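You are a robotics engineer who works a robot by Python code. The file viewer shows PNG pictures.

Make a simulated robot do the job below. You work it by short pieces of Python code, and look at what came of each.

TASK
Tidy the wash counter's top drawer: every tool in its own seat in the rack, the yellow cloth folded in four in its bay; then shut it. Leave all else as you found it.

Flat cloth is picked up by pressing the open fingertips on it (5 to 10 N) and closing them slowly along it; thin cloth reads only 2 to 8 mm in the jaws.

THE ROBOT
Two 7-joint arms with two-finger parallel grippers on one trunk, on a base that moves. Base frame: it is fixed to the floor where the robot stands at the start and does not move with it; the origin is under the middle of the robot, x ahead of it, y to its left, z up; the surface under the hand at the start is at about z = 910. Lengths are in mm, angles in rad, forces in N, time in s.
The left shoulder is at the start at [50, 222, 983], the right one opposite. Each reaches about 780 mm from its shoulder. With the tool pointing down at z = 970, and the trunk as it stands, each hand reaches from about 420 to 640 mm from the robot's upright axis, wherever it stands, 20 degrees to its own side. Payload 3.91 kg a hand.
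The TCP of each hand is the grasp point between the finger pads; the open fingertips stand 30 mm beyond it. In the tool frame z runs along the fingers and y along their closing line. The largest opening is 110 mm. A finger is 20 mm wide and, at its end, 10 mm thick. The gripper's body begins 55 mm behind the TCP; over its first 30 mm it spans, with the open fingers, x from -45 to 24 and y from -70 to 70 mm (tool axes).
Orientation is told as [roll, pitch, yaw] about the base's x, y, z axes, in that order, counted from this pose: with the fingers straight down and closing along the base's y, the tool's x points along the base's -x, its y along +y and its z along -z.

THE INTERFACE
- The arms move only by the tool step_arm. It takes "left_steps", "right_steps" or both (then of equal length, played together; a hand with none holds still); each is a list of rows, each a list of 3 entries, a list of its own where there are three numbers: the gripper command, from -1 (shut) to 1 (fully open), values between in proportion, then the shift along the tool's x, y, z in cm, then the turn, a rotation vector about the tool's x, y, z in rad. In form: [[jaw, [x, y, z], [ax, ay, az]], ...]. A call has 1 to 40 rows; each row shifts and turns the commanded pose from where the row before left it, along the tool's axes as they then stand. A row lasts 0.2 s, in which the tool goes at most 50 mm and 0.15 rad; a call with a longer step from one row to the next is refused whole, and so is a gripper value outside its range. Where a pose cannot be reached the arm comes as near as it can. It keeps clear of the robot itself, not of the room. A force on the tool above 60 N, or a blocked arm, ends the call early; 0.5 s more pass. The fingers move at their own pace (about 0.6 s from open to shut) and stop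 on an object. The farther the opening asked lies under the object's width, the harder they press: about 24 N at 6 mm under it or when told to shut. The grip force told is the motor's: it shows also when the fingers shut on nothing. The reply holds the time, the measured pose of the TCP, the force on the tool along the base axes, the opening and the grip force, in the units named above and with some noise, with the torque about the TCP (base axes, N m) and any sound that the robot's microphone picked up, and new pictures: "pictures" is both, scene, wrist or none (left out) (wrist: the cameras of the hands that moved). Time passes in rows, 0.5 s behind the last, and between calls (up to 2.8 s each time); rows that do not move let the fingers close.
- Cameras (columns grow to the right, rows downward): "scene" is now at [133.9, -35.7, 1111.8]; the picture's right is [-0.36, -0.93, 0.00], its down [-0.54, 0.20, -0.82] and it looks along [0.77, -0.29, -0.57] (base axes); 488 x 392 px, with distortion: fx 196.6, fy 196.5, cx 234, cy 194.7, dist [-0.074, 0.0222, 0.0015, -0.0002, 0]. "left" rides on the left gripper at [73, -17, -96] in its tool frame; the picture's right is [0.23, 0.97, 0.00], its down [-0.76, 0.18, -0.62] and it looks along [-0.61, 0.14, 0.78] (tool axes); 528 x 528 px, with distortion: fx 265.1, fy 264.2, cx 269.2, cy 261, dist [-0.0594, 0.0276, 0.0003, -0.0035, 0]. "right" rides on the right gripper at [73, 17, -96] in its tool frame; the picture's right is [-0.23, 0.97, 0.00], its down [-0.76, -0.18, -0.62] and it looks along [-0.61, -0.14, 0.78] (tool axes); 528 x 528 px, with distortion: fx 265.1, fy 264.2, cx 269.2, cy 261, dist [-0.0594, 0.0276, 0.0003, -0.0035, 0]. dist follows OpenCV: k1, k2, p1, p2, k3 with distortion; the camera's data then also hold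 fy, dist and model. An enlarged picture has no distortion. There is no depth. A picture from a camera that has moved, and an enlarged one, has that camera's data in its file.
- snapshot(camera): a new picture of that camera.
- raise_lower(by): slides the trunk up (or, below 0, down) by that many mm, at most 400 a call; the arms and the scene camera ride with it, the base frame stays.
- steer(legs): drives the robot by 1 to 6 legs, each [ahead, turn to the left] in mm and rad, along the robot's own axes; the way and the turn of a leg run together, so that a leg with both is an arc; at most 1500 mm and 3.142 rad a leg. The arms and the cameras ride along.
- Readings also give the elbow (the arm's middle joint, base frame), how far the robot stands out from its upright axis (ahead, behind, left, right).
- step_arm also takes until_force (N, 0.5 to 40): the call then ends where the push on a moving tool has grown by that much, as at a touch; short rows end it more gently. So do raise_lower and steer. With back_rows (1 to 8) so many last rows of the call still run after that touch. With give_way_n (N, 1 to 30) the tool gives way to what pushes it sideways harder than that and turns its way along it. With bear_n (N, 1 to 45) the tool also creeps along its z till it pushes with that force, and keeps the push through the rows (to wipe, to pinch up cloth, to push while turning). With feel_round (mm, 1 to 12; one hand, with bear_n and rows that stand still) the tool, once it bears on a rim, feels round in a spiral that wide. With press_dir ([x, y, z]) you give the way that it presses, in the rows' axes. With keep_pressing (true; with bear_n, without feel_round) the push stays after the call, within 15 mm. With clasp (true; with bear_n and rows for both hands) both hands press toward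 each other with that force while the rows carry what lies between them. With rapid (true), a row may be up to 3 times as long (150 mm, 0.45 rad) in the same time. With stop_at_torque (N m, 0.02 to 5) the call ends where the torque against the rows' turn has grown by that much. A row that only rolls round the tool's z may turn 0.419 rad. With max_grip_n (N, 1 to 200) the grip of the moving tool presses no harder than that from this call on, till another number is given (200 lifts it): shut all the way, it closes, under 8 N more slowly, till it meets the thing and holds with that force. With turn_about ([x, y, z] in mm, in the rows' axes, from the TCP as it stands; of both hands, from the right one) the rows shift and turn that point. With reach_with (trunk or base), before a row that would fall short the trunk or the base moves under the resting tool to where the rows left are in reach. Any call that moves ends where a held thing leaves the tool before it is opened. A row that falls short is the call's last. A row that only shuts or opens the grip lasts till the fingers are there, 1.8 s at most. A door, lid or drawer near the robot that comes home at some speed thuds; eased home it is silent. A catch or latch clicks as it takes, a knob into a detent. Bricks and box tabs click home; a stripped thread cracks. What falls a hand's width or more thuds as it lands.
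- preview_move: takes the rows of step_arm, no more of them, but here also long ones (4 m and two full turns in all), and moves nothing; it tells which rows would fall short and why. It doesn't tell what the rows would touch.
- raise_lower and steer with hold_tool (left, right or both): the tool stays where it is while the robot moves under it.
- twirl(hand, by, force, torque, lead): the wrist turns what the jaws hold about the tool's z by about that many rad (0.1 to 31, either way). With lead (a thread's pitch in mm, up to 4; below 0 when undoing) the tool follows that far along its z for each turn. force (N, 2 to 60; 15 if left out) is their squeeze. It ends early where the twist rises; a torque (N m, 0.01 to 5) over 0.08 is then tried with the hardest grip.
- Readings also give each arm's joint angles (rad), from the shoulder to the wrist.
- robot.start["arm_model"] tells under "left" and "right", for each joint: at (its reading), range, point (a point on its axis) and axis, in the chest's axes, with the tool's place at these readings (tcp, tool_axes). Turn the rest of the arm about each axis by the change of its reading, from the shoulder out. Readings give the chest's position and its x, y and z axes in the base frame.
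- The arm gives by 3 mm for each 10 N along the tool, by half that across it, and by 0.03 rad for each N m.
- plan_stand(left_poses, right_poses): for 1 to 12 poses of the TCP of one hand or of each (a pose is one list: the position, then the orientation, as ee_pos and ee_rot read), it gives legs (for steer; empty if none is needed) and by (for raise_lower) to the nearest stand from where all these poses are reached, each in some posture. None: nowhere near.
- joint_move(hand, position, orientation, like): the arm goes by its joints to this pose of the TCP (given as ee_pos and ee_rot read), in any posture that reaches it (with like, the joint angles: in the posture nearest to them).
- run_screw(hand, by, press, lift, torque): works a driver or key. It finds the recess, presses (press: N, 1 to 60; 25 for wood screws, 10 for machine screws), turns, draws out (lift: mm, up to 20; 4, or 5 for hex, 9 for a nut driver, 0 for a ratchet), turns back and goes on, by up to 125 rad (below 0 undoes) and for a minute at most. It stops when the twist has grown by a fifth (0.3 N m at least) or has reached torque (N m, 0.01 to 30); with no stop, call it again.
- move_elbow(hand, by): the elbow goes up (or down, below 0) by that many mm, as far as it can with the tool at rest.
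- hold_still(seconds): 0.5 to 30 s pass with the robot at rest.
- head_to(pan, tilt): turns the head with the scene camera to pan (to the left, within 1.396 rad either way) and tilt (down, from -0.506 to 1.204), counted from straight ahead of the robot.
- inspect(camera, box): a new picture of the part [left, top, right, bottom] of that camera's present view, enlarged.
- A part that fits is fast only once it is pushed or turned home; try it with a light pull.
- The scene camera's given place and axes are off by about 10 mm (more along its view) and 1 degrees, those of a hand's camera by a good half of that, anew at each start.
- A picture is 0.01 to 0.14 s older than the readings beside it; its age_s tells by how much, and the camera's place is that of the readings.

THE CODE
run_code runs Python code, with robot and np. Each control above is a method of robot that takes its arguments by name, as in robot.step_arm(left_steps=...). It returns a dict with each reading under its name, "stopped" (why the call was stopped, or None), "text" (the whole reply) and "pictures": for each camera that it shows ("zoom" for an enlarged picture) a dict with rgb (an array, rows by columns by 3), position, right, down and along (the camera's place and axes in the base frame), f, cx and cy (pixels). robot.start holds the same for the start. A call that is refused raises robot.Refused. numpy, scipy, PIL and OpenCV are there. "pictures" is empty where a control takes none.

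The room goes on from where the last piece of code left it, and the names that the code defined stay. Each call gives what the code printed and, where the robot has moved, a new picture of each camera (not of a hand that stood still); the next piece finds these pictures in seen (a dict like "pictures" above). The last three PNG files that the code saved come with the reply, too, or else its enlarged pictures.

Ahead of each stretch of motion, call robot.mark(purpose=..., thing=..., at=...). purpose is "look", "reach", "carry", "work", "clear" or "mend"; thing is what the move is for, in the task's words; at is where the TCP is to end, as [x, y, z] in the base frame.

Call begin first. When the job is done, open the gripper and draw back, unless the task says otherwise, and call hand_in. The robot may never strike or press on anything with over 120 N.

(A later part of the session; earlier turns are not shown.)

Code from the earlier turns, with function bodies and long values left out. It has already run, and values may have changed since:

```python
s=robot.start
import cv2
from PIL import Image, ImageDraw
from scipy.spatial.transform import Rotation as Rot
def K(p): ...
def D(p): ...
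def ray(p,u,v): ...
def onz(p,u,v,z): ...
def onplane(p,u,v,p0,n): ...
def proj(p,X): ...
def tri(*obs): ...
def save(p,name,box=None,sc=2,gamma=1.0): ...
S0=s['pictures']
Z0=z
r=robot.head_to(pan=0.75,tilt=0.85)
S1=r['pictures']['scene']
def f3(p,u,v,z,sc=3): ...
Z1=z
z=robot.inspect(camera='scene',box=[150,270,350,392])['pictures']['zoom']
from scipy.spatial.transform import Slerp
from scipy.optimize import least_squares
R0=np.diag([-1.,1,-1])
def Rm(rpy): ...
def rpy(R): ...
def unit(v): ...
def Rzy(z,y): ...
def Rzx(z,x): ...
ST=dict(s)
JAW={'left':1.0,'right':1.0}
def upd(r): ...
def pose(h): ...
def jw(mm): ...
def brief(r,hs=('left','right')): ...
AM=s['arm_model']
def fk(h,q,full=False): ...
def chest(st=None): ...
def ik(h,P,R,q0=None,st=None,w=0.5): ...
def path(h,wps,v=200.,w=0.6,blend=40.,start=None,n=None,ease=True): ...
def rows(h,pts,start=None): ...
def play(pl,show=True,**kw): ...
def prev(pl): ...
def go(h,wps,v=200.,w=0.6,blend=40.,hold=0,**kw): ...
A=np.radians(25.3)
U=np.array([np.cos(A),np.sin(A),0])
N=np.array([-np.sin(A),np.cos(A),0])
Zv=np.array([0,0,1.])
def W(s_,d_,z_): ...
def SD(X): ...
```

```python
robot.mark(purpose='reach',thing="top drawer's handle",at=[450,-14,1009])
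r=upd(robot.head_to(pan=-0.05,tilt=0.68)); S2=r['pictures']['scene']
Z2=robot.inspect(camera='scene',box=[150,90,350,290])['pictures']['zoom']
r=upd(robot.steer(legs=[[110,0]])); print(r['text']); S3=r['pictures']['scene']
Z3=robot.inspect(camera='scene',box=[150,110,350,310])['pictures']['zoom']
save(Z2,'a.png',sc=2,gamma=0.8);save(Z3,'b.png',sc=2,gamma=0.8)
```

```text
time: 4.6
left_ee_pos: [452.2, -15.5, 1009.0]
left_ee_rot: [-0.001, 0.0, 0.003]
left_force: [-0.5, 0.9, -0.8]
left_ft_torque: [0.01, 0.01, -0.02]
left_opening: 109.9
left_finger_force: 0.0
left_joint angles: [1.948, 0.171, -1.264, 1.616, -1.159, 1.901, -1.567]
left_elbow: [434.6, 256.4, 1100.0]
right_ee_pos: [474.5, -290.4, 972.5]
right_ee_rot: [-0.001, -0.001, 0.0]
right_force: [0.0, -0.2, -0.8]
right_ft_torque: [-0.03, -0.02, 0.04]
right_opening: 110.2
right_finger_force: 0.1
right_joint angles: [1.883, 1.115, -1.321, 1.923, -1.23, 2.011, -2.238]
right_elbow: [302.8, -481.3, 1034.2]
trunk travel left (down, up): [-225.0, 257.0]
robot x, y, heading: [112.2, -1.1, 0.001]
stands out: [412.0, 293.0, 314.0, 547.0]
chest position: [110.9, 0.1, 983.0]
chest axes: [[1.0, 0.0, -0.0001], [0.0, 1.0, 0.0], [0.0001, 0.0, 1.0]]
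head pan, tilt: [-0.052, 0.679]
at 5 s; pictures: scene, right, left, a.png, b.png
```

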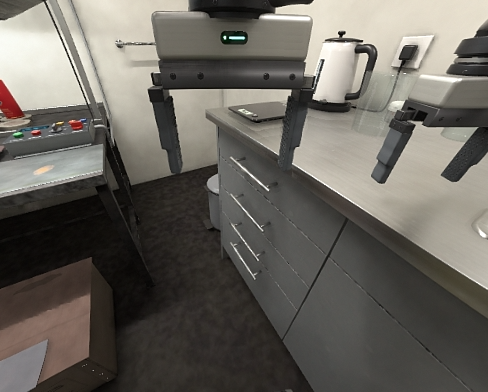

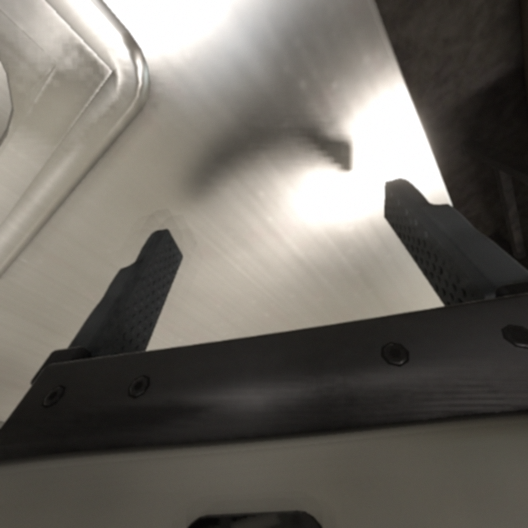

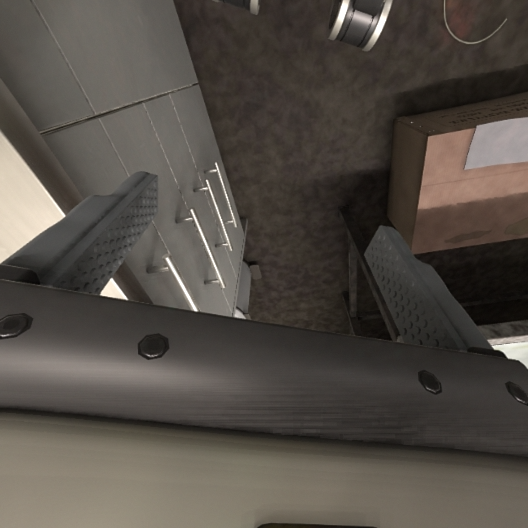

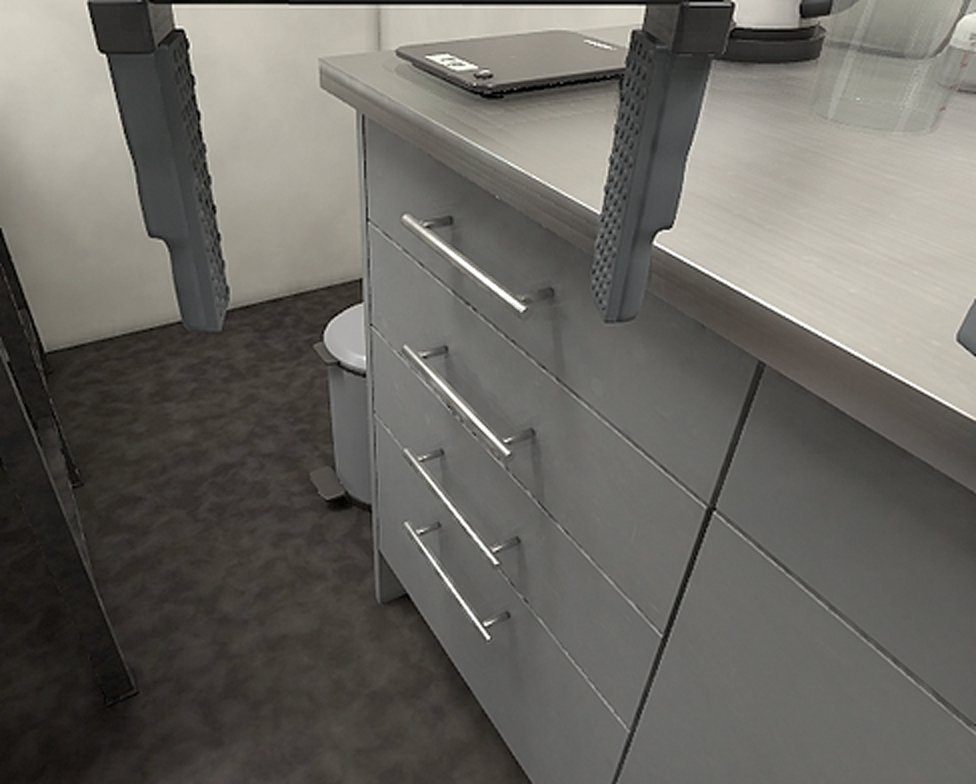

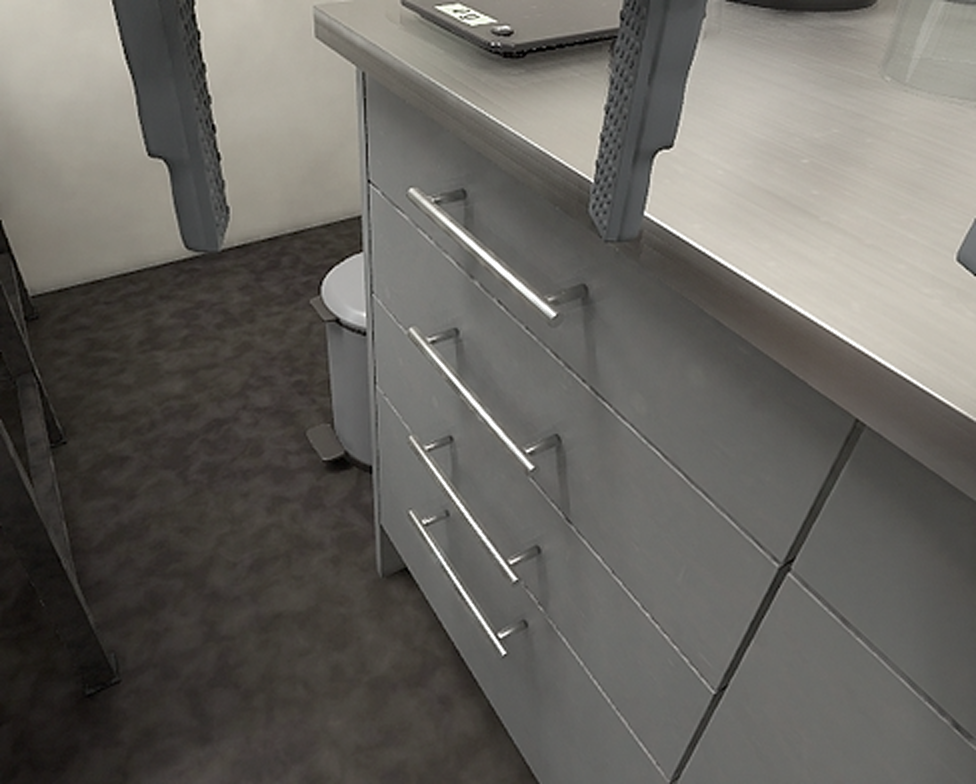

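```python
L1=seen['left']; Rr1=seen['right']
ZL1=robot.inspect(camera='left',box=[110,130,300,320])['pictures']['zoom']
save(ZL1,'a.png',sc=2,gamma=0.7)
save(S0['left'],'b.png',box=[130,150,290,330],sc=6,gamma=0.7)
```

```text
at 5 s; pictures: a.png, b.png
```

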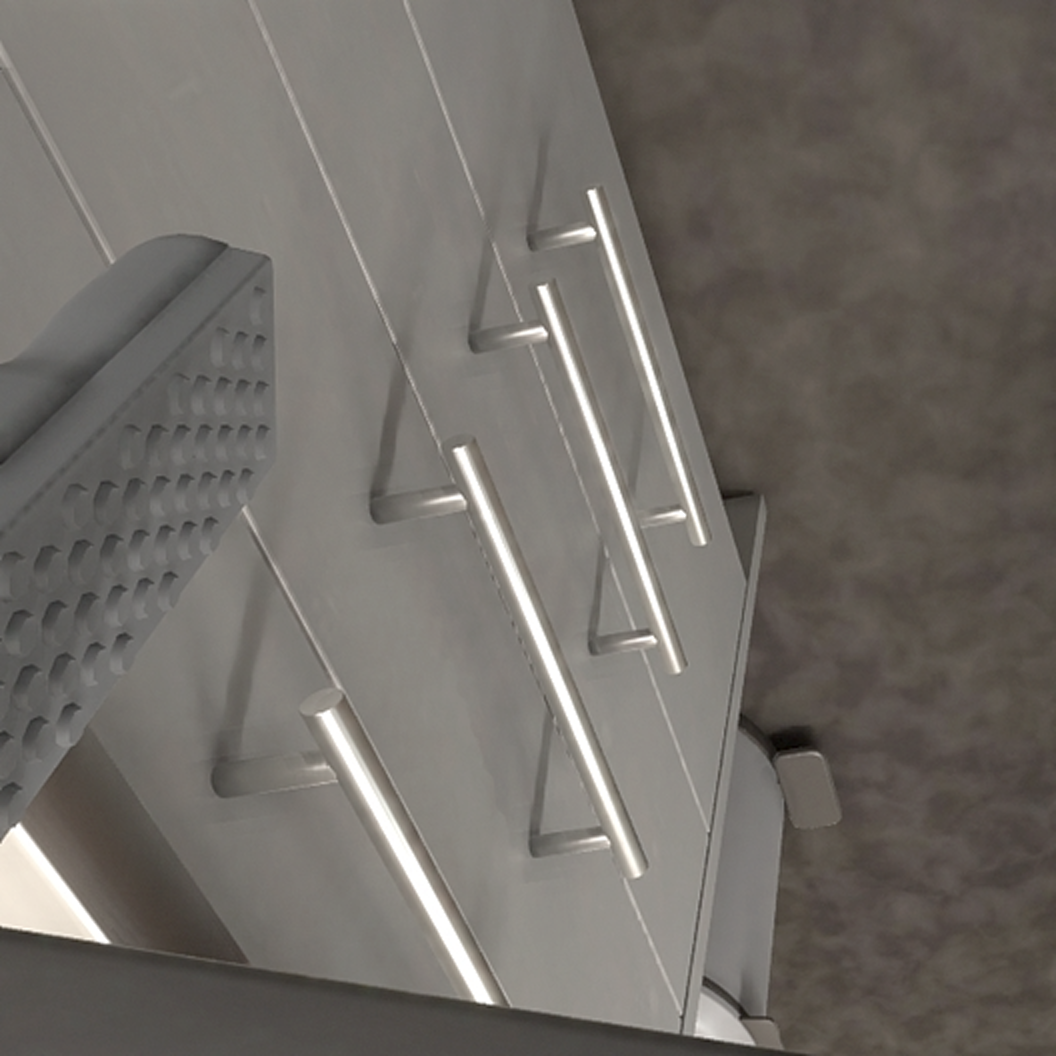

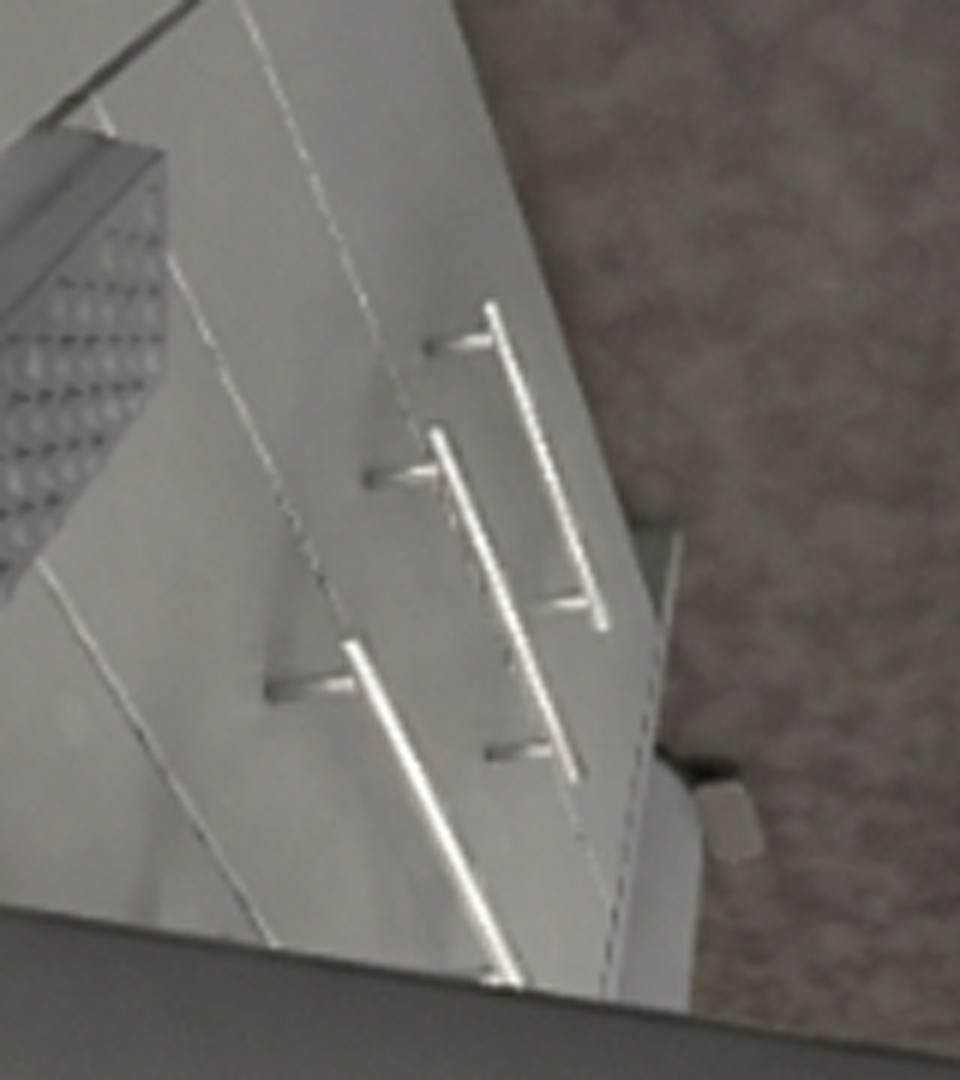

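```python
CAL={'scene':np.zeros(6),'left':np.zeros(6),'right':np.zeros(6)}
def fix(p,cam,c=None):
    c=CAL[cam] if c is None else c
    B=np.stack([p['right'],p['down'],p['along']],1).astype(float)
    u_,_,vt=np.linalg.svd(B);B=u_@vt
    B2=B@Rot.from_rotvec(c[:3]).as_matrix()
    q=dict(p);q['position']=np.array(p['position'])+B@c[3:];q['right'],q['down'],q['along']=B2.T
    return q
OBS=[] # (cam,pic,name,u,v,sigma_px)
def add(cam,p,d,sc=2,off=(0,0),sg=1.0):
    for k,(u,v) in d.items(): OBS.append((cam,p,k,(u+.5)/sc-.5+off[0],(v+.5)/sc-.5+off[1],sg))
add('scene',Z0,{'f1':(314,286),'f2':(341,408),'n2':(455,491),'f3':(363,508),'n3':(467,599),'f4':(378,578),'n4':(476,673),'foot':(371,662),'cc':(200,137),'seam':(638,507)})
add('scene',Z1,{'f1':(748,163),'n1':(899,357),'f2':(611,315),'n2':(690,505),'f3':(513,422),'n3':(559,599),'f4':(451,491),'n4':(478,659),'foot':(345,541)})
add('scene',Z2,{'f1':(405,218),'n1':(525,311),'f2':(405,348),'n2':(508,457),'f3':(406,451),'n3':(497,564),'f4':(407,523),'n4':(489,638),'foot':(378,603),'cc':(319,58),'seam':(712,508)})
add('scene',Z3,{'f1':(411,191),'n1':(556,317),'f2':(411,330),'n2':(532,469),'f3':(411,437),'n3':(516,581),'f4':(411,512),'n4':(505,655),'foot':(380,576),'cc':(314,5),'seam':(787,567)})
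add('left',ZL1,{'n1':(321,702),'n2':(458,443),'f2':(637,873),'n3':(544,286),'f3':(678,669),'n4':(595,190),'f4':(701,542),'foot':(765,495)},sg=1.5)
add('left',S0['left'],{'n2':(351,643),'n3':(436,429),'f3':(575,780),'n4':(490,303),'f4':(603,629),'foot':(683,528)},sc=6,off=(130,150),sg=0.5)
KN={}
Pl0=np.array(s['left_ee_pos']);Rl0=Rm(s['left_ee_rot']);Pr0=np.array(s['right_ee_pos']);Rr0=Rm(s['right_ee_rot']);Pl1,Rl1=pose('left')
KN['lt+0']=Pl0+Rl0@[8,59,30];KN['lt-0']=Pl0+Rl0@[8,-59,30];KN['rt+0']=Pr0+Rr0@[8,59,30]
KN['la']=Pl1+Rl1@[8,-55,30];KN['lb']=Pl1+Rl1@[-8,-55,30]
KN['lc']=Pl0+Rl0@[8,55,30];KN['ld']=Pl0+Rl0@[-8,55,30]
add('scene',Z2,{'lt+0':(203,330),'lt-0':(620,322)},sg=3);add('scene',Z0,{'lt-0':(463,375),'rt+0':(797,351)},sg=3)
add('left',ZL1,{'la':(272,258),'lb':(276,462)},sg=8)
add('left',S0['left'],{'lc':(758,452),'ld':(729,507)},sg=3)
def solve():
    def model(x):
        a,s0,L,dh,z1,z2,z3,z4,sf,df,sc_,dc,zc,ss,zs=x[12:]
        u=np.array([np.cos(a),np.sin(a),0]);n=np.array([-np.sin(a),np.cos(a),0]);w=lambda s_,d_,z_:s_*u+d_*n+z_*Zv
        P=dict(KN)
        for i,zz in enumerate((z1,z2,z3,z4)): P['n%d'%(i+1)]=w(s0,dh,zz);P['f%d'%(i+1)]=w(s0+L,dh,zz)
        P['foot']=w(sf,df,0);P['cc']=w(sc_,dc,zc);P['seam']=w(ss,df,zs);return P
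    def f(x):
        P=model(x);c={'scene':x[:6],'left':x[6:12]};e=[]
        for cam,p,k,u,v,sg in OBS: e+=list((proj(fix(p,cam,c[cam]),P[k])[0]-[u,v])/sg)
        e+=list(x[:3]/0.012)+list(x[3:6]/8)+list(x[6:9]/0.007)+list(x[9:12]/4)+[(x[24]-910)/5]
        return np.array(e)
    x0=np.r_[np.zeros(12),A,510,200,-364,812,670,525,390,873,-400,900,-370,910,336,740]
    o=least_squares(f,x0,loss='soft_l1',x_scale=np.r_[[.01]*3,[5]*3,[.01]*3,[5]*3,.01,[5]*14]);return o,f
o,f=solve();x=o.x
print('scene',np.degrees(x[:3]).round(2).tolist(),x[3:6],'left',np.degrees(x[6:9]).round(2).tolist(),x[9:12]);print(np.degrees(x[12]),x[13:])
e=f(x)[:2*len(OBS)].reshape(-1,2);print(np.sqrt((e**2).mean()));print([(ob[2],ee.round(1).tolist()) for ob,ee in zip(OBS,e) if np.abs(ee).max()>1.5])
print(np.sqrt(np.diag(np.linalg.inv(o.jac.T@o.jac)))[13:])
```

```text
scene [1.24, 1.39, 0.07] [-1.5  4.8 18.2] left [0.67, -0.23, -0.3] [ 1.7  3.4 13. ]
24.556377282333724 [ 527.6  197.7 -373.6  806.4  661.7  516.8  393.1  907.3 -413.4  919.7 -373.7  908.5  351.2  734. ]
0.5950284879761802
[('n1', [0.4, 1.9]), ('f4', [1.7, -0.3]), ('n2', [-1.8, -1.2]), ('lt-0', [-1.8, -0.3]), ('la', [0.0, 1.6])]
[ 2.7  1.4  2.8  2.4  3.   3.6  4.3  3.9  3.2 21.5  8.5  4.9  2.2  2.9]
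at 5 s; pictures: none, as the robot has not moved
```

```python
CAL['scene']=x[:6].copy();CAL['left']=x[6:12].copy()
A=x[12]; U=np.array([np.cos(A),np.sin(A),0]); N=np.array([-np.sin(A),np.cos(A),0])
t=np.radians(25); zt=-N*np.cos(t)-Zv*np.sin(t); RH=Rzx(zt,-U)
H=W(622,-373.6,806.4); pre=H-zt*75
pts=path('left',[(W(560,-240,900),Slerp([0,1],Rot.from_matrix([pose('left')[1],RH]))(0.75).as_matrix(),jw(60)),(pre,RH,jw(50))],v=200,w=0.6,blend=60)
prev({'left':pts})
q=None
for p_,R_,j_ in pts[::3]+[pts[-1]]:
    q,e,er,el=ik('left',p_,R_,q);print(np.round(q,2).tolist(),round(e,1),SD(el))
```

```text
12 rows: every row is in reach
[1.92, 0.21, -1.26, 1.64, -1.2, 1.85, -1.57] 0.0 [ 507.7   61.5 1088.5]
[1.72, 0.43, -1.24, 1.75, -1.39, 1.53, -1.63] 0.0 [ 532.7  117.9 1030.1]
[1.48, 0.59, -1.21, 1.78, -1.54, 1.17, -1.72] 0.0 [535.1 164.6 967.3]
[1.23, 0.53, -1.17, 1.55, -1.58, 0.78, -1.92] 0.0 [525.2 153.4 901.9]
[1.15, 0.45, -1.13, 1.41, -1.53, 0.68, -2.07] 0.0 [517.9 132.9 878.1]
at 5 s; pictures: scene
```

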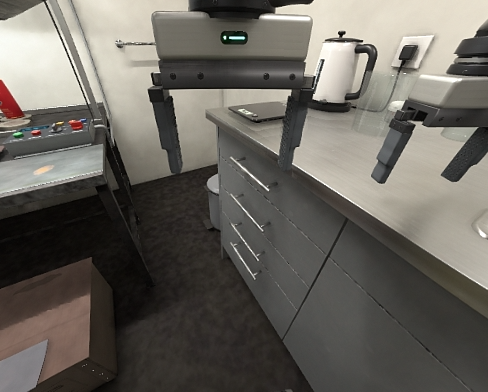

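```python
robot.mark(purpose='reach',thing="top drawer's handle",at=pre.tolist())
r=play({'left':pts},pictures='both')
L2=r['pictures']['left'];S4=r['pictures']['scene']
def draw(p,cam,X,name,sc=2,gamma=0.75,lines=()):
    im=(255*(p['rgb']/255.)**gamma).astype(np.uint8);im=cv2.resize(im,None,fx=sc,fy=sc,interpolation=cv2.INTER_CUBIC);q=fix(p,cam)
    if len(X):
      for u,v in proj(q,X): cv2.drawMarker(im,(int((u+.5)*sc),int((v+.5)*sc)),(255,0,0),cv2.MARKER_CROSS,10,1)
    for ln in lines:
        ln=np.array(ln);dense=np.concatenate([np.linspace(ln[i],ln[i+1],12) for i in range(len(ln)-1)])
        cv2.polylines(im,[((proj(q,dense)+.5)*sc).astype(np.int32)],False,(0,255,0),1)
    Image.fromarray(im).save(name)
draw(L2,'left',[W(s_,-373.6,zz) for s_ in (527.6,622,725.3) for zz in (806.4,661.7)],'a.png')
```

```text
t 7.8 stopped: None
left [693.5, -21.1, 837.4] [-1.133, -0.001, 0.421] F [0.0, 0.4, -0.1] open 50.1 grip 0.0 q [1.183, 0.461, -1.178, 1.403, -1.489, 0.649, -2.079] elb [418.6, 339.2, 885.4]
  > left joints allow a turn about the tool's z of: [0.873, -6.283]
at 8 s; pictures: scene, left, a.png
```

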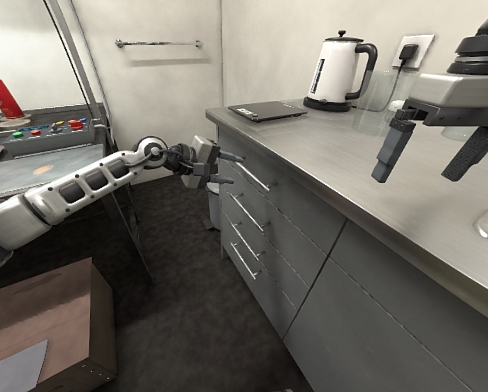

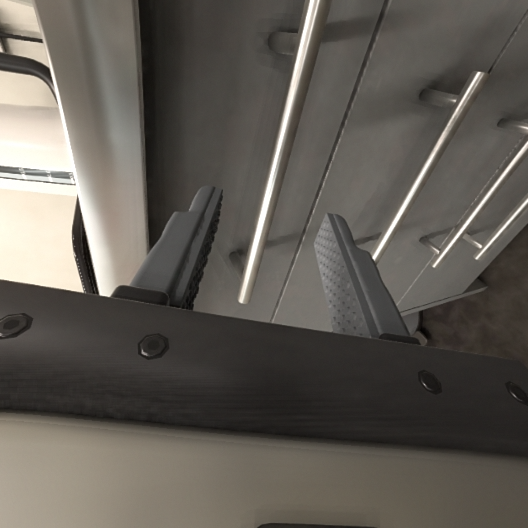

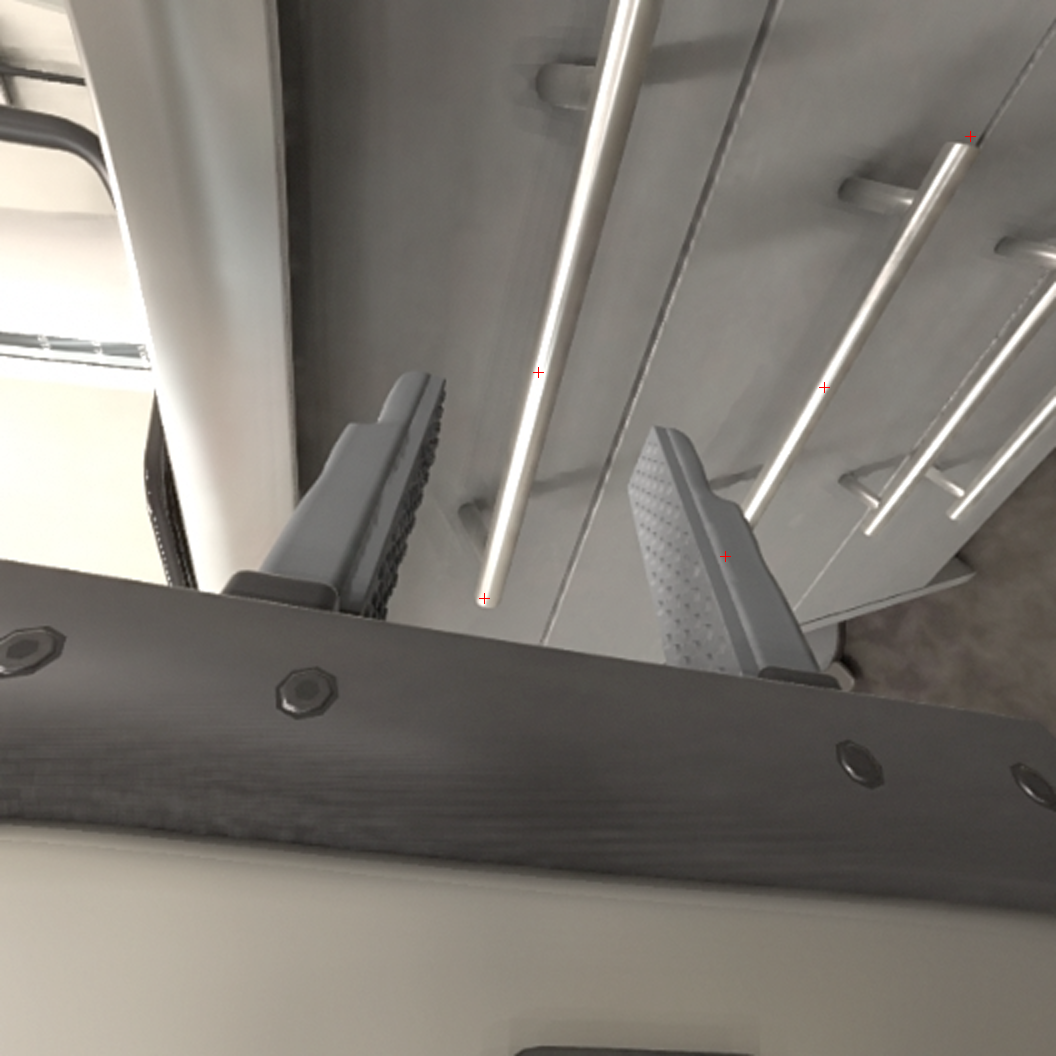

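```python
add('left',L2,{'f1':(486,602),'n2':(962,146),'f3':(869,531),'f4':(954,516),'foot':(975,574)},sg=0.5)
P_,R_=pose('left');KN['le']=P_+R_@[8,25,30];KN['lf']=P_+R_@[-8,25,30];KN['lg']=P_+R_@[8,-25,30]
add('left',L2,{'le':(654,427),'lf':(627,483),'lg':(446,379)},sg=3)
o,f=solve();x=o.x
print('scene',np.degrees(x[:3]).round(2).tolist(),x[3:6],'left',np.degrees(x[6:9]).round(2).tolist(),x[9:12]);print(np.degrees(x[12]),x[13:])
e=f(x)[:2*len(OBS)].reshape(-1,2);print(np.sqrt((e**2).mean()));print([(ob[2],ee.round(1).tolist()) for ob,ee in zip(OBS,e) if np.abs(ee).max()>1.5])
CAL['scene']=x[:6].copy();CAL['left']=x[6:12].copy()
A=x[12]; U=np.array([np.cos(A),np.sin(A),0]); N=np.array([-np.sin(A),np.cos(A),0])
print(SD(P_),SD(H))
```

```text
scene [1.33, 1.28, -0.01] [-1.5  5.1 17.9] left [0.53, -0.06, -0.21] [ 0.7  3.7 12.4]
24.693349405159324 [ 529.6  199.1 -375.8  805.2  659.9  514.2  390.2  910.8 -414.5  922.6 -375.3  908.8  351.4  733.7]
0.6600754741890226
[('n1', [1.4, 2.8]), ('n2', [-1.7, -1.2]), ('n4', [-1.6, -0.0]), ('foot', [-1.6, 0.0]), ('lt-0', [-1.6, -0.2]), ('rt+0', [1.5, 0.4])]
[ 621.3 -308.9  837.4] [ 621.1 -375.1  806.4]
at 8 s; pictures: none, as the robot has not moved
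```

```python
print('bench corner',[SD(tri((fix(S1,'scene'),890/3,320/3),(fix(S3,'scene'),103,174))[0])],SD(onz(fix(S1,'scene'),798/3,655/3,0)),SD(onz(fix(S1,'scene'),655/3,762/3,0)))
zt=-N*np.cos(t)-Zv*np.sin(t); RH=Rzx(zt,-U)
H=W(622,-375.8,805.2); G=H-zt*9
robot.mark(purpose='reach',thing="top drawer's handle",at=G.tolist())
pts=path('left',[(G,RH,jw(36))],v=110)
pts+=[(G,RH,-1.0)]
r=play({'left':pts},max_grip_n=40)
robot.mark(purpose='work',thing="top drawer",at=(G+N*300).tolist())
if r['stopped'] is None and r['left_opening']>5:
    pts=[(G+N*k*5,RH,-1.0) for k in range(1,7)]
    r=play({'left':pts},until_force=30,give_way_n=8,pictures='both')
```

```text
bench corner [array([898.7,   3.5, 765.2])] [935.8  25.4   0. ] [597.6 239.9   0. ]
t 9.7 stopped: None
left [717.4, -73.9, 809.0] [-1.133, 0.003, 0.437] F [-0.5, 0.9, 0.2] open 11.7 grip 23.4 q [1.175, 0.255, -1.196, 1.159, -1.499, 0.604, -2.159] elb [429.9, 281.0, 875.5]
  > left joints allow a turn about the tool's z of: [0.698, -6.283]
t 11.3 stopped: None
left [706.3, -49.2, 808.9] [-1.136, -0.002, 0.431] F [-0.3, -4.1, -0.2] open 11.4 grip 24.1 q [1.15, 0.351, -1.189, 1.271, -1.497, 0.604, -2.147] elb [427.7, 307.0, 873.5]
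  > left joints allow a turn about the tool's z of: [0.698, -6.283]
at 11 s; pictures: scene, left
```

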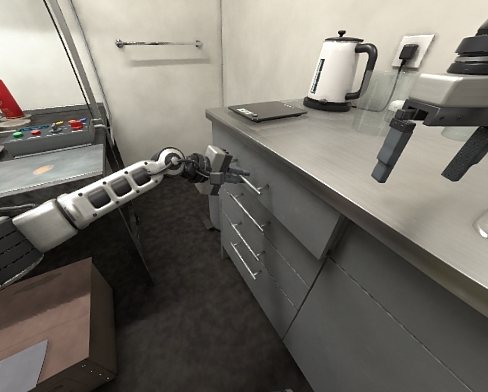

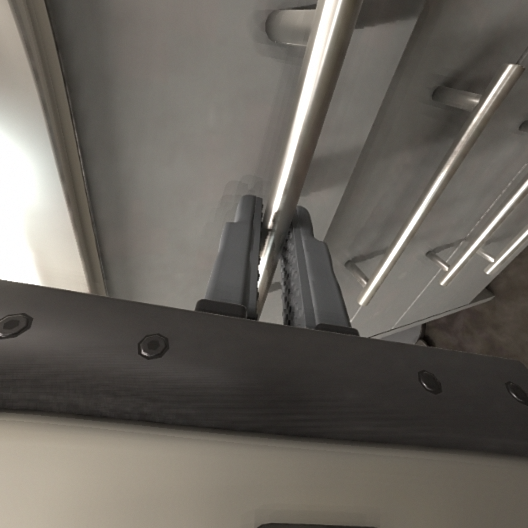

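```python
P_,R_=pose('left')
pts=path('left',[(P_+N*262,R_,-1)],v=100)
r=play({'left':pts},give_way_n=8,pictures='both')
print(SD(pose('left')[0]))
S5=r['pictures']['scene']
Z5=robot.inspect(camera='scene',box=[140,120,360,300])['pictures']['zoom'];save(Z5,'a.png',sc=2,gamma=0.8)
```

```text
t 14.7 stopped: None
left [596.9, 187.4, 808.5] [-1.143, -0.001, 0.426] F [-1.9, -4.5, -0.2] open 11.4 grip 24.0 q [0.768, 1.114, -0.873, 1.799, -1.044, 0.724, -2.546] elb [270.2, 479.3, 885.8]
  > left joints allow a turn about the tool's z of: [0.524, -6.283]
[620.6 -79.1 808.5]
at 15 s; pictures: scene, left, a.png
```

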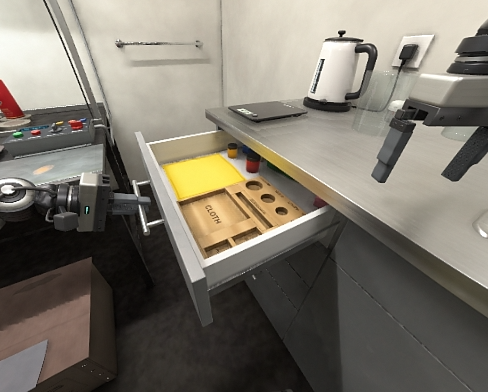

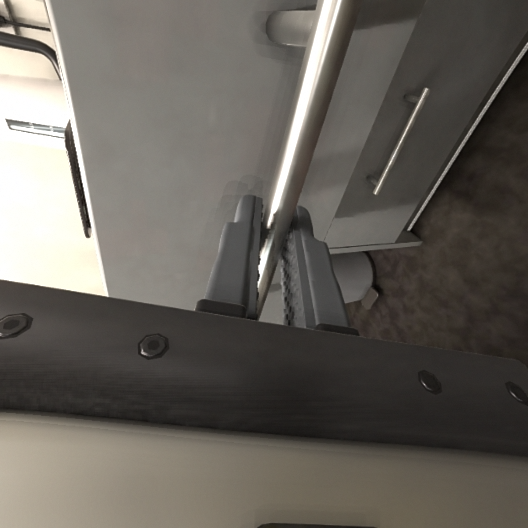

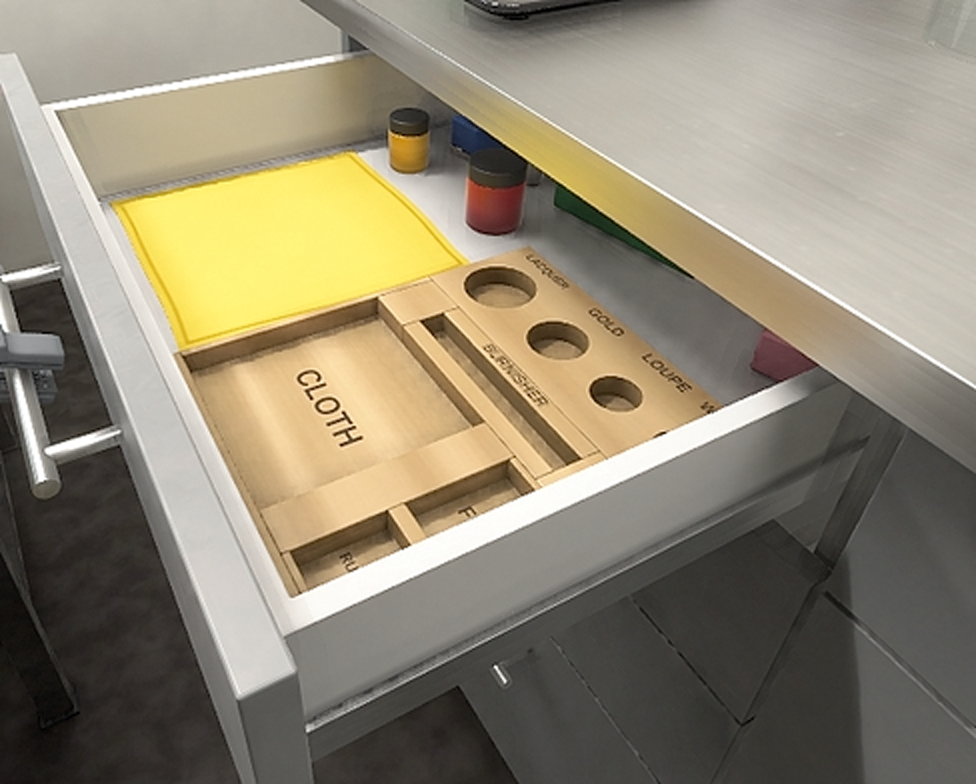

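```python
P_,R_=pose('left')
robot.mark(purpose='work',thing="top drawer",at=(P_+N*115).tolist())
pts=[(P_+N*k*5,R_,-1.0) for k in range(1,24)]
r=play({'left':pts},until_force=7,give_way_n=8,pictures='both')
print(SD(pose('left')[0]))
S6=r['pictures']['scene']
Z6=robot.inspect(camera='scene',box=[90,110,340,310])['pictures']['zoom'];save(Z6,'a.png',sc=2,gamma=0.8)
```

```text
t 19.7 stopped: None
left [549.8, 292.5, 810.4] [-1.143, 0.001, 0.426] F [-1.9, -6.5, 0.4] open 11.4 grip 23.9 q [0.475, 1.421, -0.681, 1.775, -0.6, 0.843, -2.976] elb [201.9, 515.3, 938.5]
  > left joints allow a turn about the tool's z of: [0.0, -6.109]
[621.7  36.1 810.4]
at 20 s; pictures: scene, left, a.png
```

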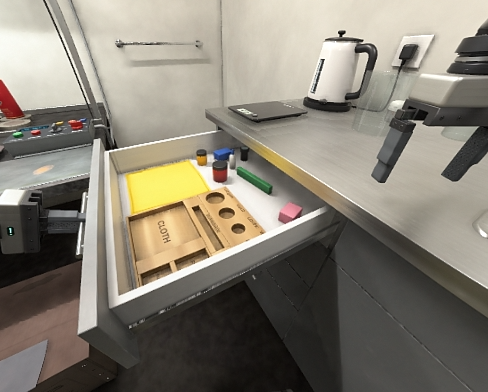

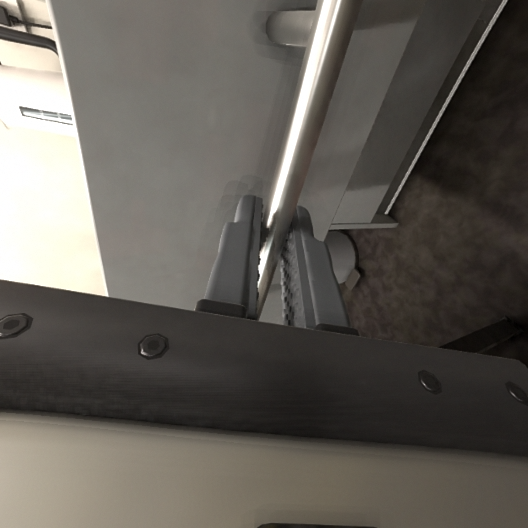

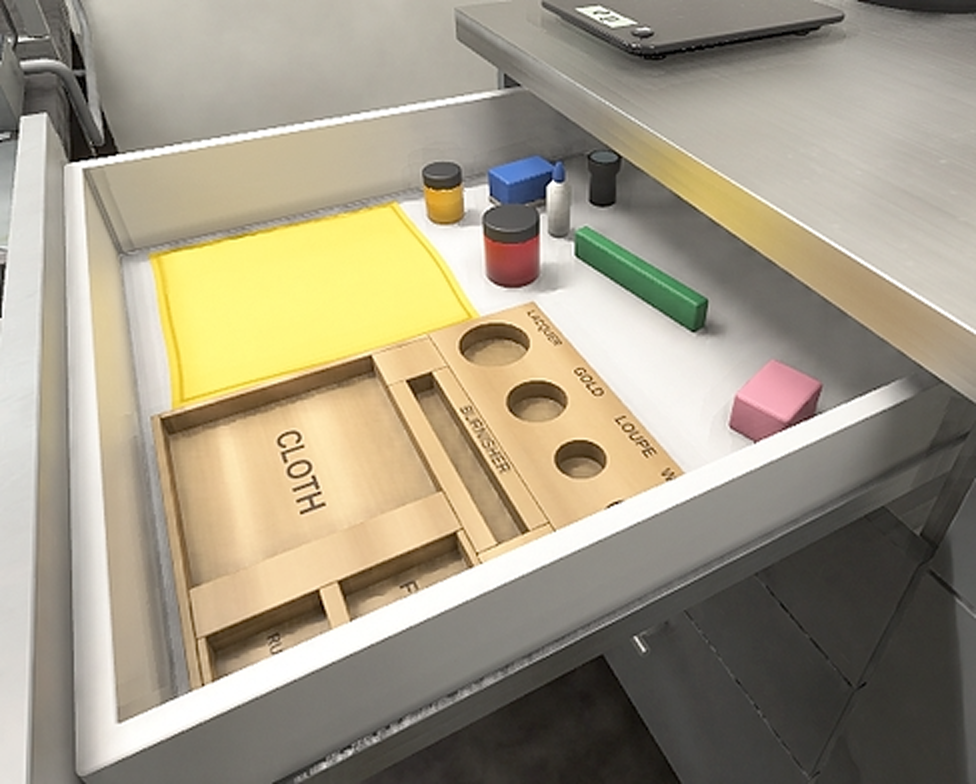

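```python
Z6a=robot.inspect(camera='scene',box=[185,135,285,215])['pictures']['zoom'];save(Z6a,'a.png',sc=2,gamma=0.8)
Z6b=robot.inspect(camera='scene',box=[120,175,280,303])['pictures']['zoom'];save(Z6b,'b.png',sc=2,gamma=1.0)
Z6c=robot.inspect(camera='scene',box=[70,120,210,232])['pictures']['zoom'];save(Z6c,'c.png',sc=2,gamma=0.8)
def shifted(p,v):
    q=dict(p);q['position']=np.array(p['position'])+v;return q
a5=shifted(fix(Z5,'scene'),N*115.2);a6=fix(Z6,'scene')
for nm,p5,p6 in [('cloth far back',(356,152),(397,203)),('cloth far front',(113,202),(151,255)),('rack back far',(528,246),(533,302)),('rack front far',(176,354),(151,416)),('gold top',(409,115),(442,169)),('lacq top',(497,160),(511,215)),('hole L',(500,285),(494,343)),('hole G',(557,339),(537,400)),('hole Lo',(615,393),(581,459)),('bay corner',(377,297),(372,355)),('bay corner floor',(380,316),(377,374)),('front top far',(15,54),(47,114))]:
    X,e=tri((a5,p5[0]/2,p5[1]/2),(a6,p6[0]/2,p6[1]/2));print(nm,SD(X),e)
```

```text
cloth far back [ 836.2 -271.7  770. ] [0.0, 0.0]
cloth far front [847.3 -65.6 767.1] [0.4, 0.4]
rack back far [ 622.1 -303.5  783.1] [0.4, 0.4]
rack front far [612.6 -53.4 789.7] [0.5, 0.5]
gold top [ 804.9 -307.1  809.2] [0.0, 0.0]
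lacq top [ 692.3 -320.5  814.8] [0.2, 0.2]
hole L [ 588.4 -257.7  785.8] [0.2, 0.2]
hole G [ 528.  -258.9  783.4] [0.1, 0.1]
hole Lo [ 474.3 -259.1  782.8] [0.3, 0.3]
bay corner [ 617.9 -183.5  782.2] [0.1, 0.1]
bay corner floor [ 614.  -183.7  769.1] [0.4, 0.4]
front top far [906.6 -28.9 871.8] [0.2, 0.2]
at 20 s; pictures: a.png, b.png, c.png
```

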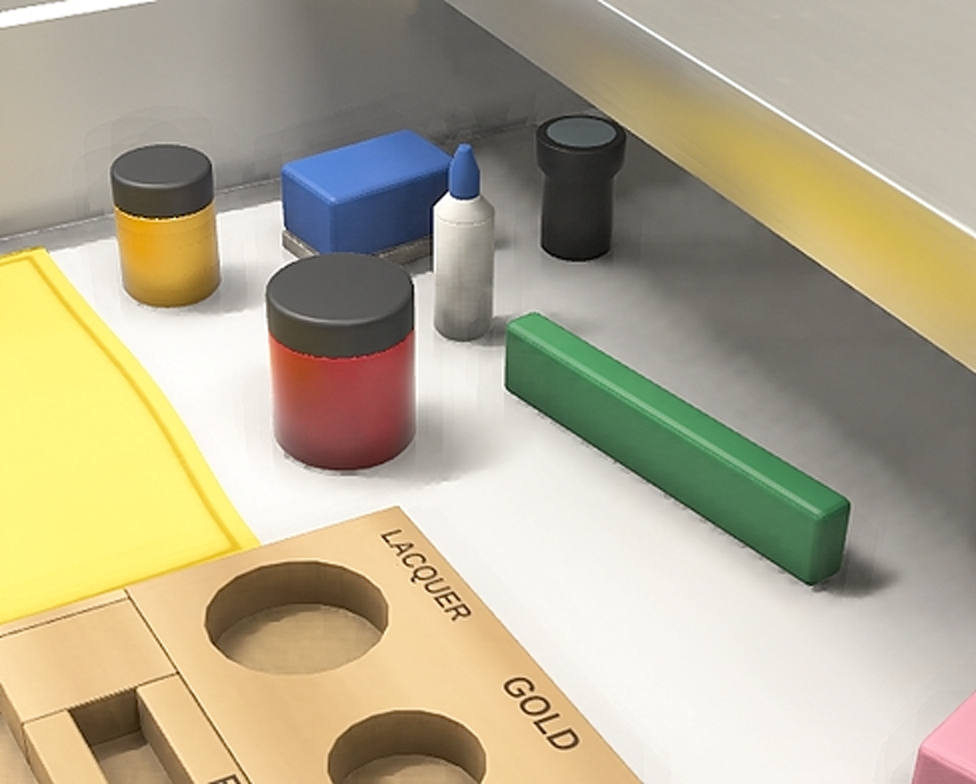

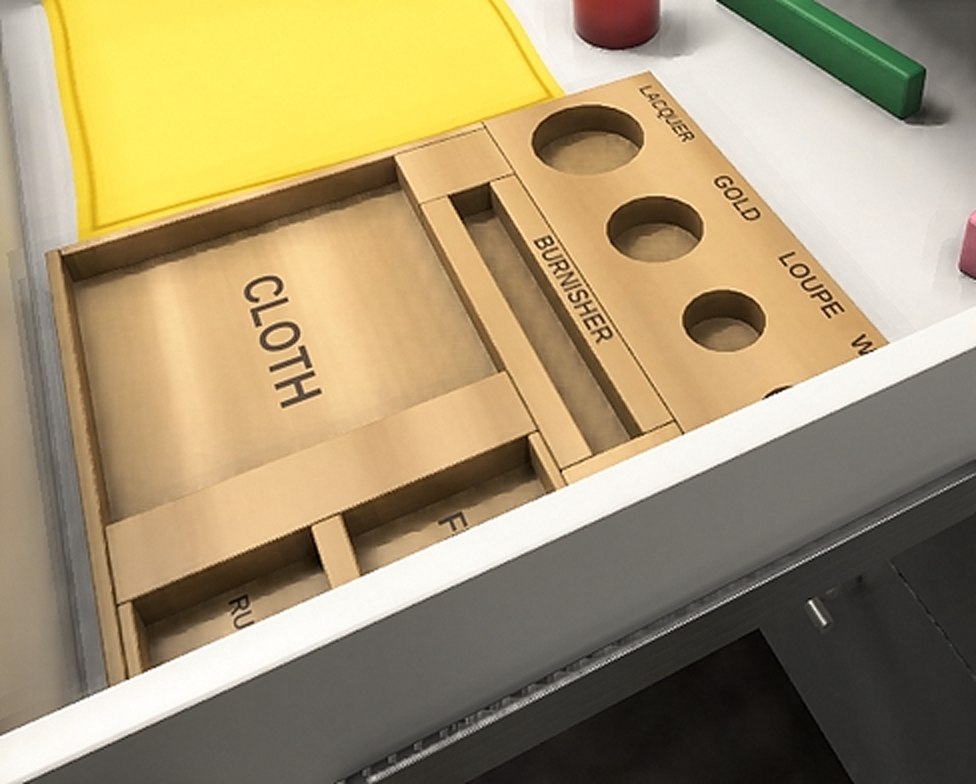

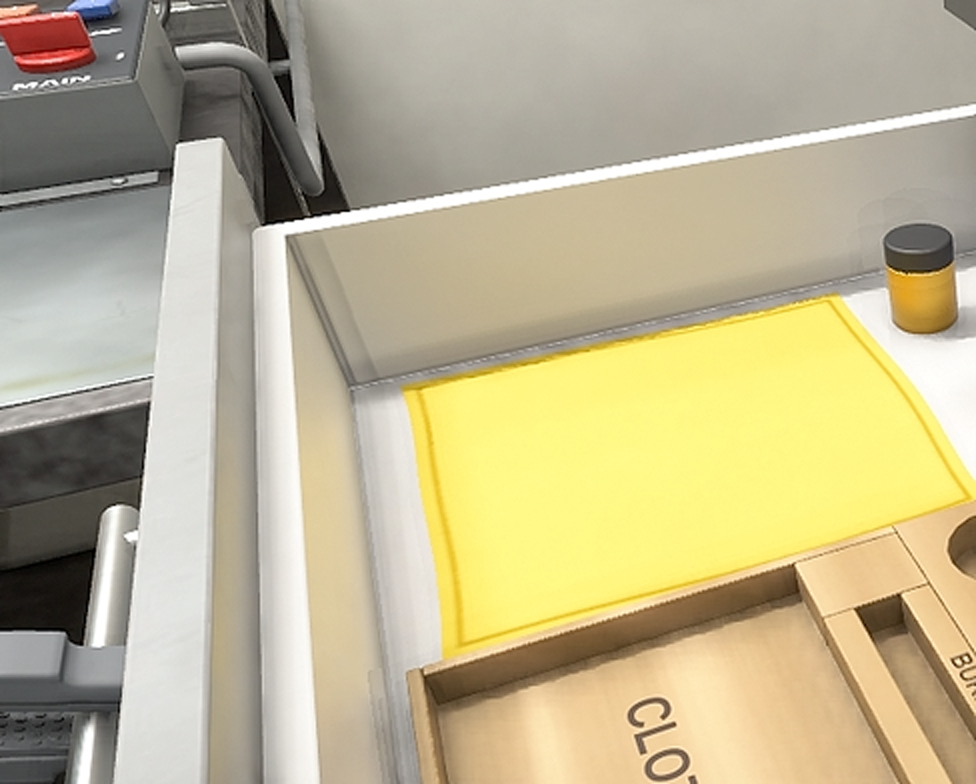

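```python
a=fix(Z6a,'scene')
for nm,uv in [('gold',(172,285)),('lacq',(346,430)),('water',(464,324)),('loupe',(577,243)),('felt c',(330,268)),('felt l',(284,243)),('burn1',(506,390)),('burn2',(817,586)),('burn3',(845,568))]:
    print(nm,SD(onz(a,uv[0]/2,uv[1]/2,765)))
print('pink',SD(onz(a6,755/2,440/2,765)),SD(onz(a6,730/2,428/2,765)))
Zb=robot.inspect(camera='scene',box=[0,130,130,234])['pictures']['zoom'];save(Zb,'a.png',sc=2,gamma=0.7)
save(S3,'b.png',box=[40,120,180,300],sc=6,gamma=0.6)
P_,R_=pose('left')
prev({'left':[(P_+N*k*5,R_,-1.0) for k in range(1,21)]})
```

```text
gold [ 801.7 -305.4  765. ]
lacq [ 689.3 -319.3  765. ]
water [ 730.6 -383.5  765. ]
loupe [ 763.7 -448.4  765. ]
felt c [ 787.7 -359.9  765. ]
felt l [ 812.6 -353.2  765. ]
burn1 [ 686.9 -375.4  765. ]
burn2 [ 555.9 -402.   765. ]
burn3 [ 559.  -414.1  765. ]
pink [ 451.6 -369.1  765. ] [ 466.9 -362.2  765. ]
20 rows: every row is in reach
at 20 s; pictures: scene, a.png, b.png
```

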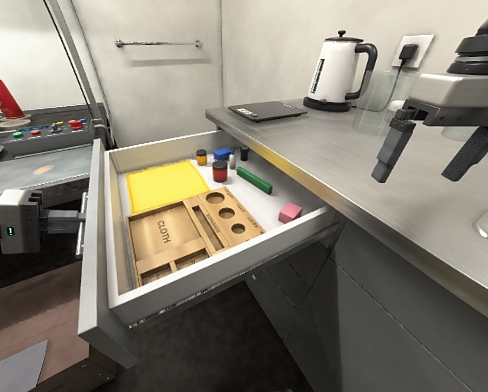

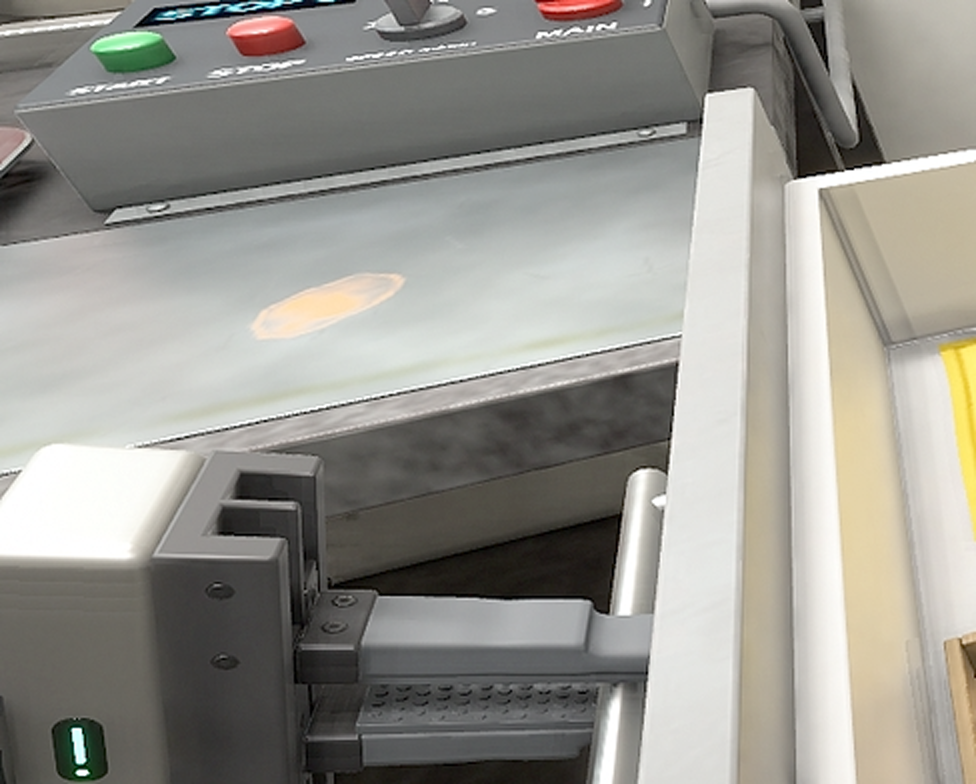

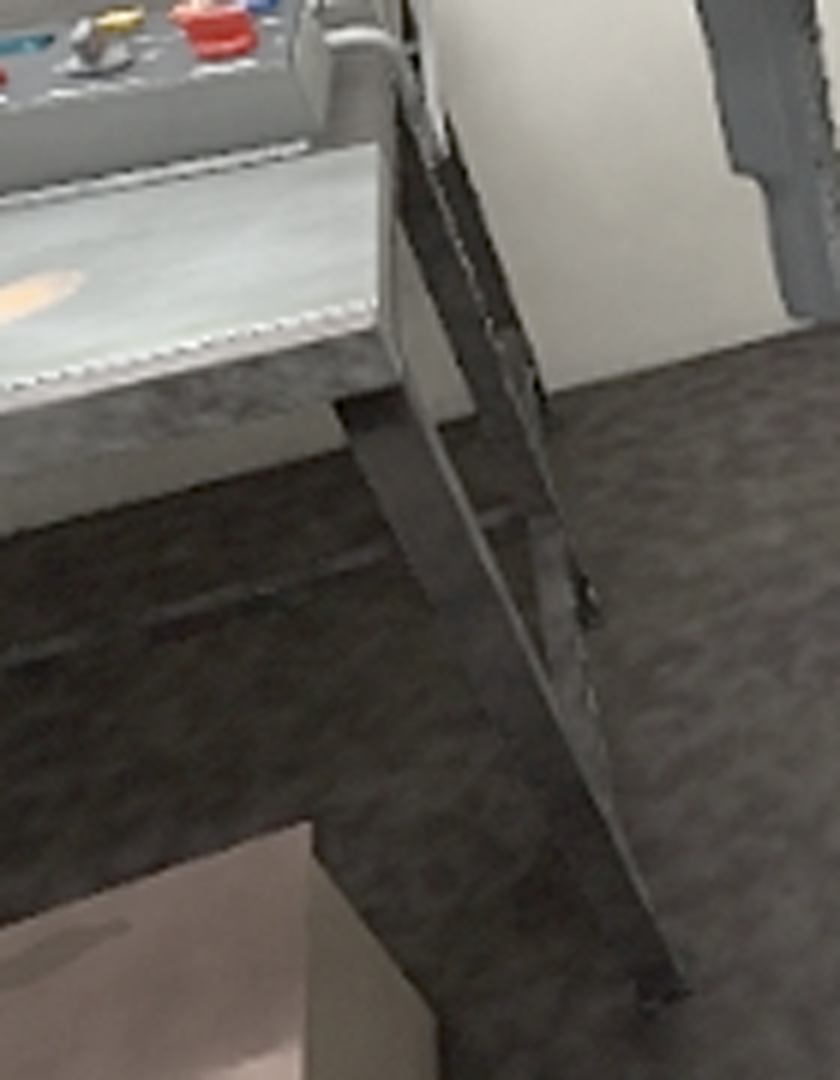

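```python
P_,R_=pose('left')
pts=[(P_+N*k*5,R_,-1.0) for k in range(1,29)]
prev({'left':pts})
robot.mark(purpose='work',thing="top drawer",at=(P_+N*120).tolist())
r=play({'left':pts},until_force=6,give_way_n=8,pictures='both')
print(SD(pose('left')[0]))
S7=r['pictures']['scene']
Z7=robot.inspect(camera='scene',box=[50,120,320,336])['pictures']['zoom'];save(Z7,'a.png',sc=2,gamma=0.8)
```

```text
28 rows: every row is in reach
t 23.4 stopped: stopped in row 17 (left hand): the force on the tool changed by as much as was asked; the commanded pose now lies on the row's line, as far along as the tool got
left [517.6, 357.9, 808.3] [-1.14, 0.003, 0.428] F [2.5, -0.9, 0.6] open 11.4 grip 23.6 q [-0.356, 1.367, 0.23, 1.686, -0.639, 1.079, -3.025] elb [161.7, 516.9, 925.0]
  > left joints allow a turn about the tool's z of: [0.349, -6.109]
  > stopped in row 17 (left hand): the force on the tool changed by as much as was asked; the commanded pose now lies on the row's line, as far along as the tool got
[619.8 108.9 808.3]
at 23 s; pictures: scene, left, a.png
```

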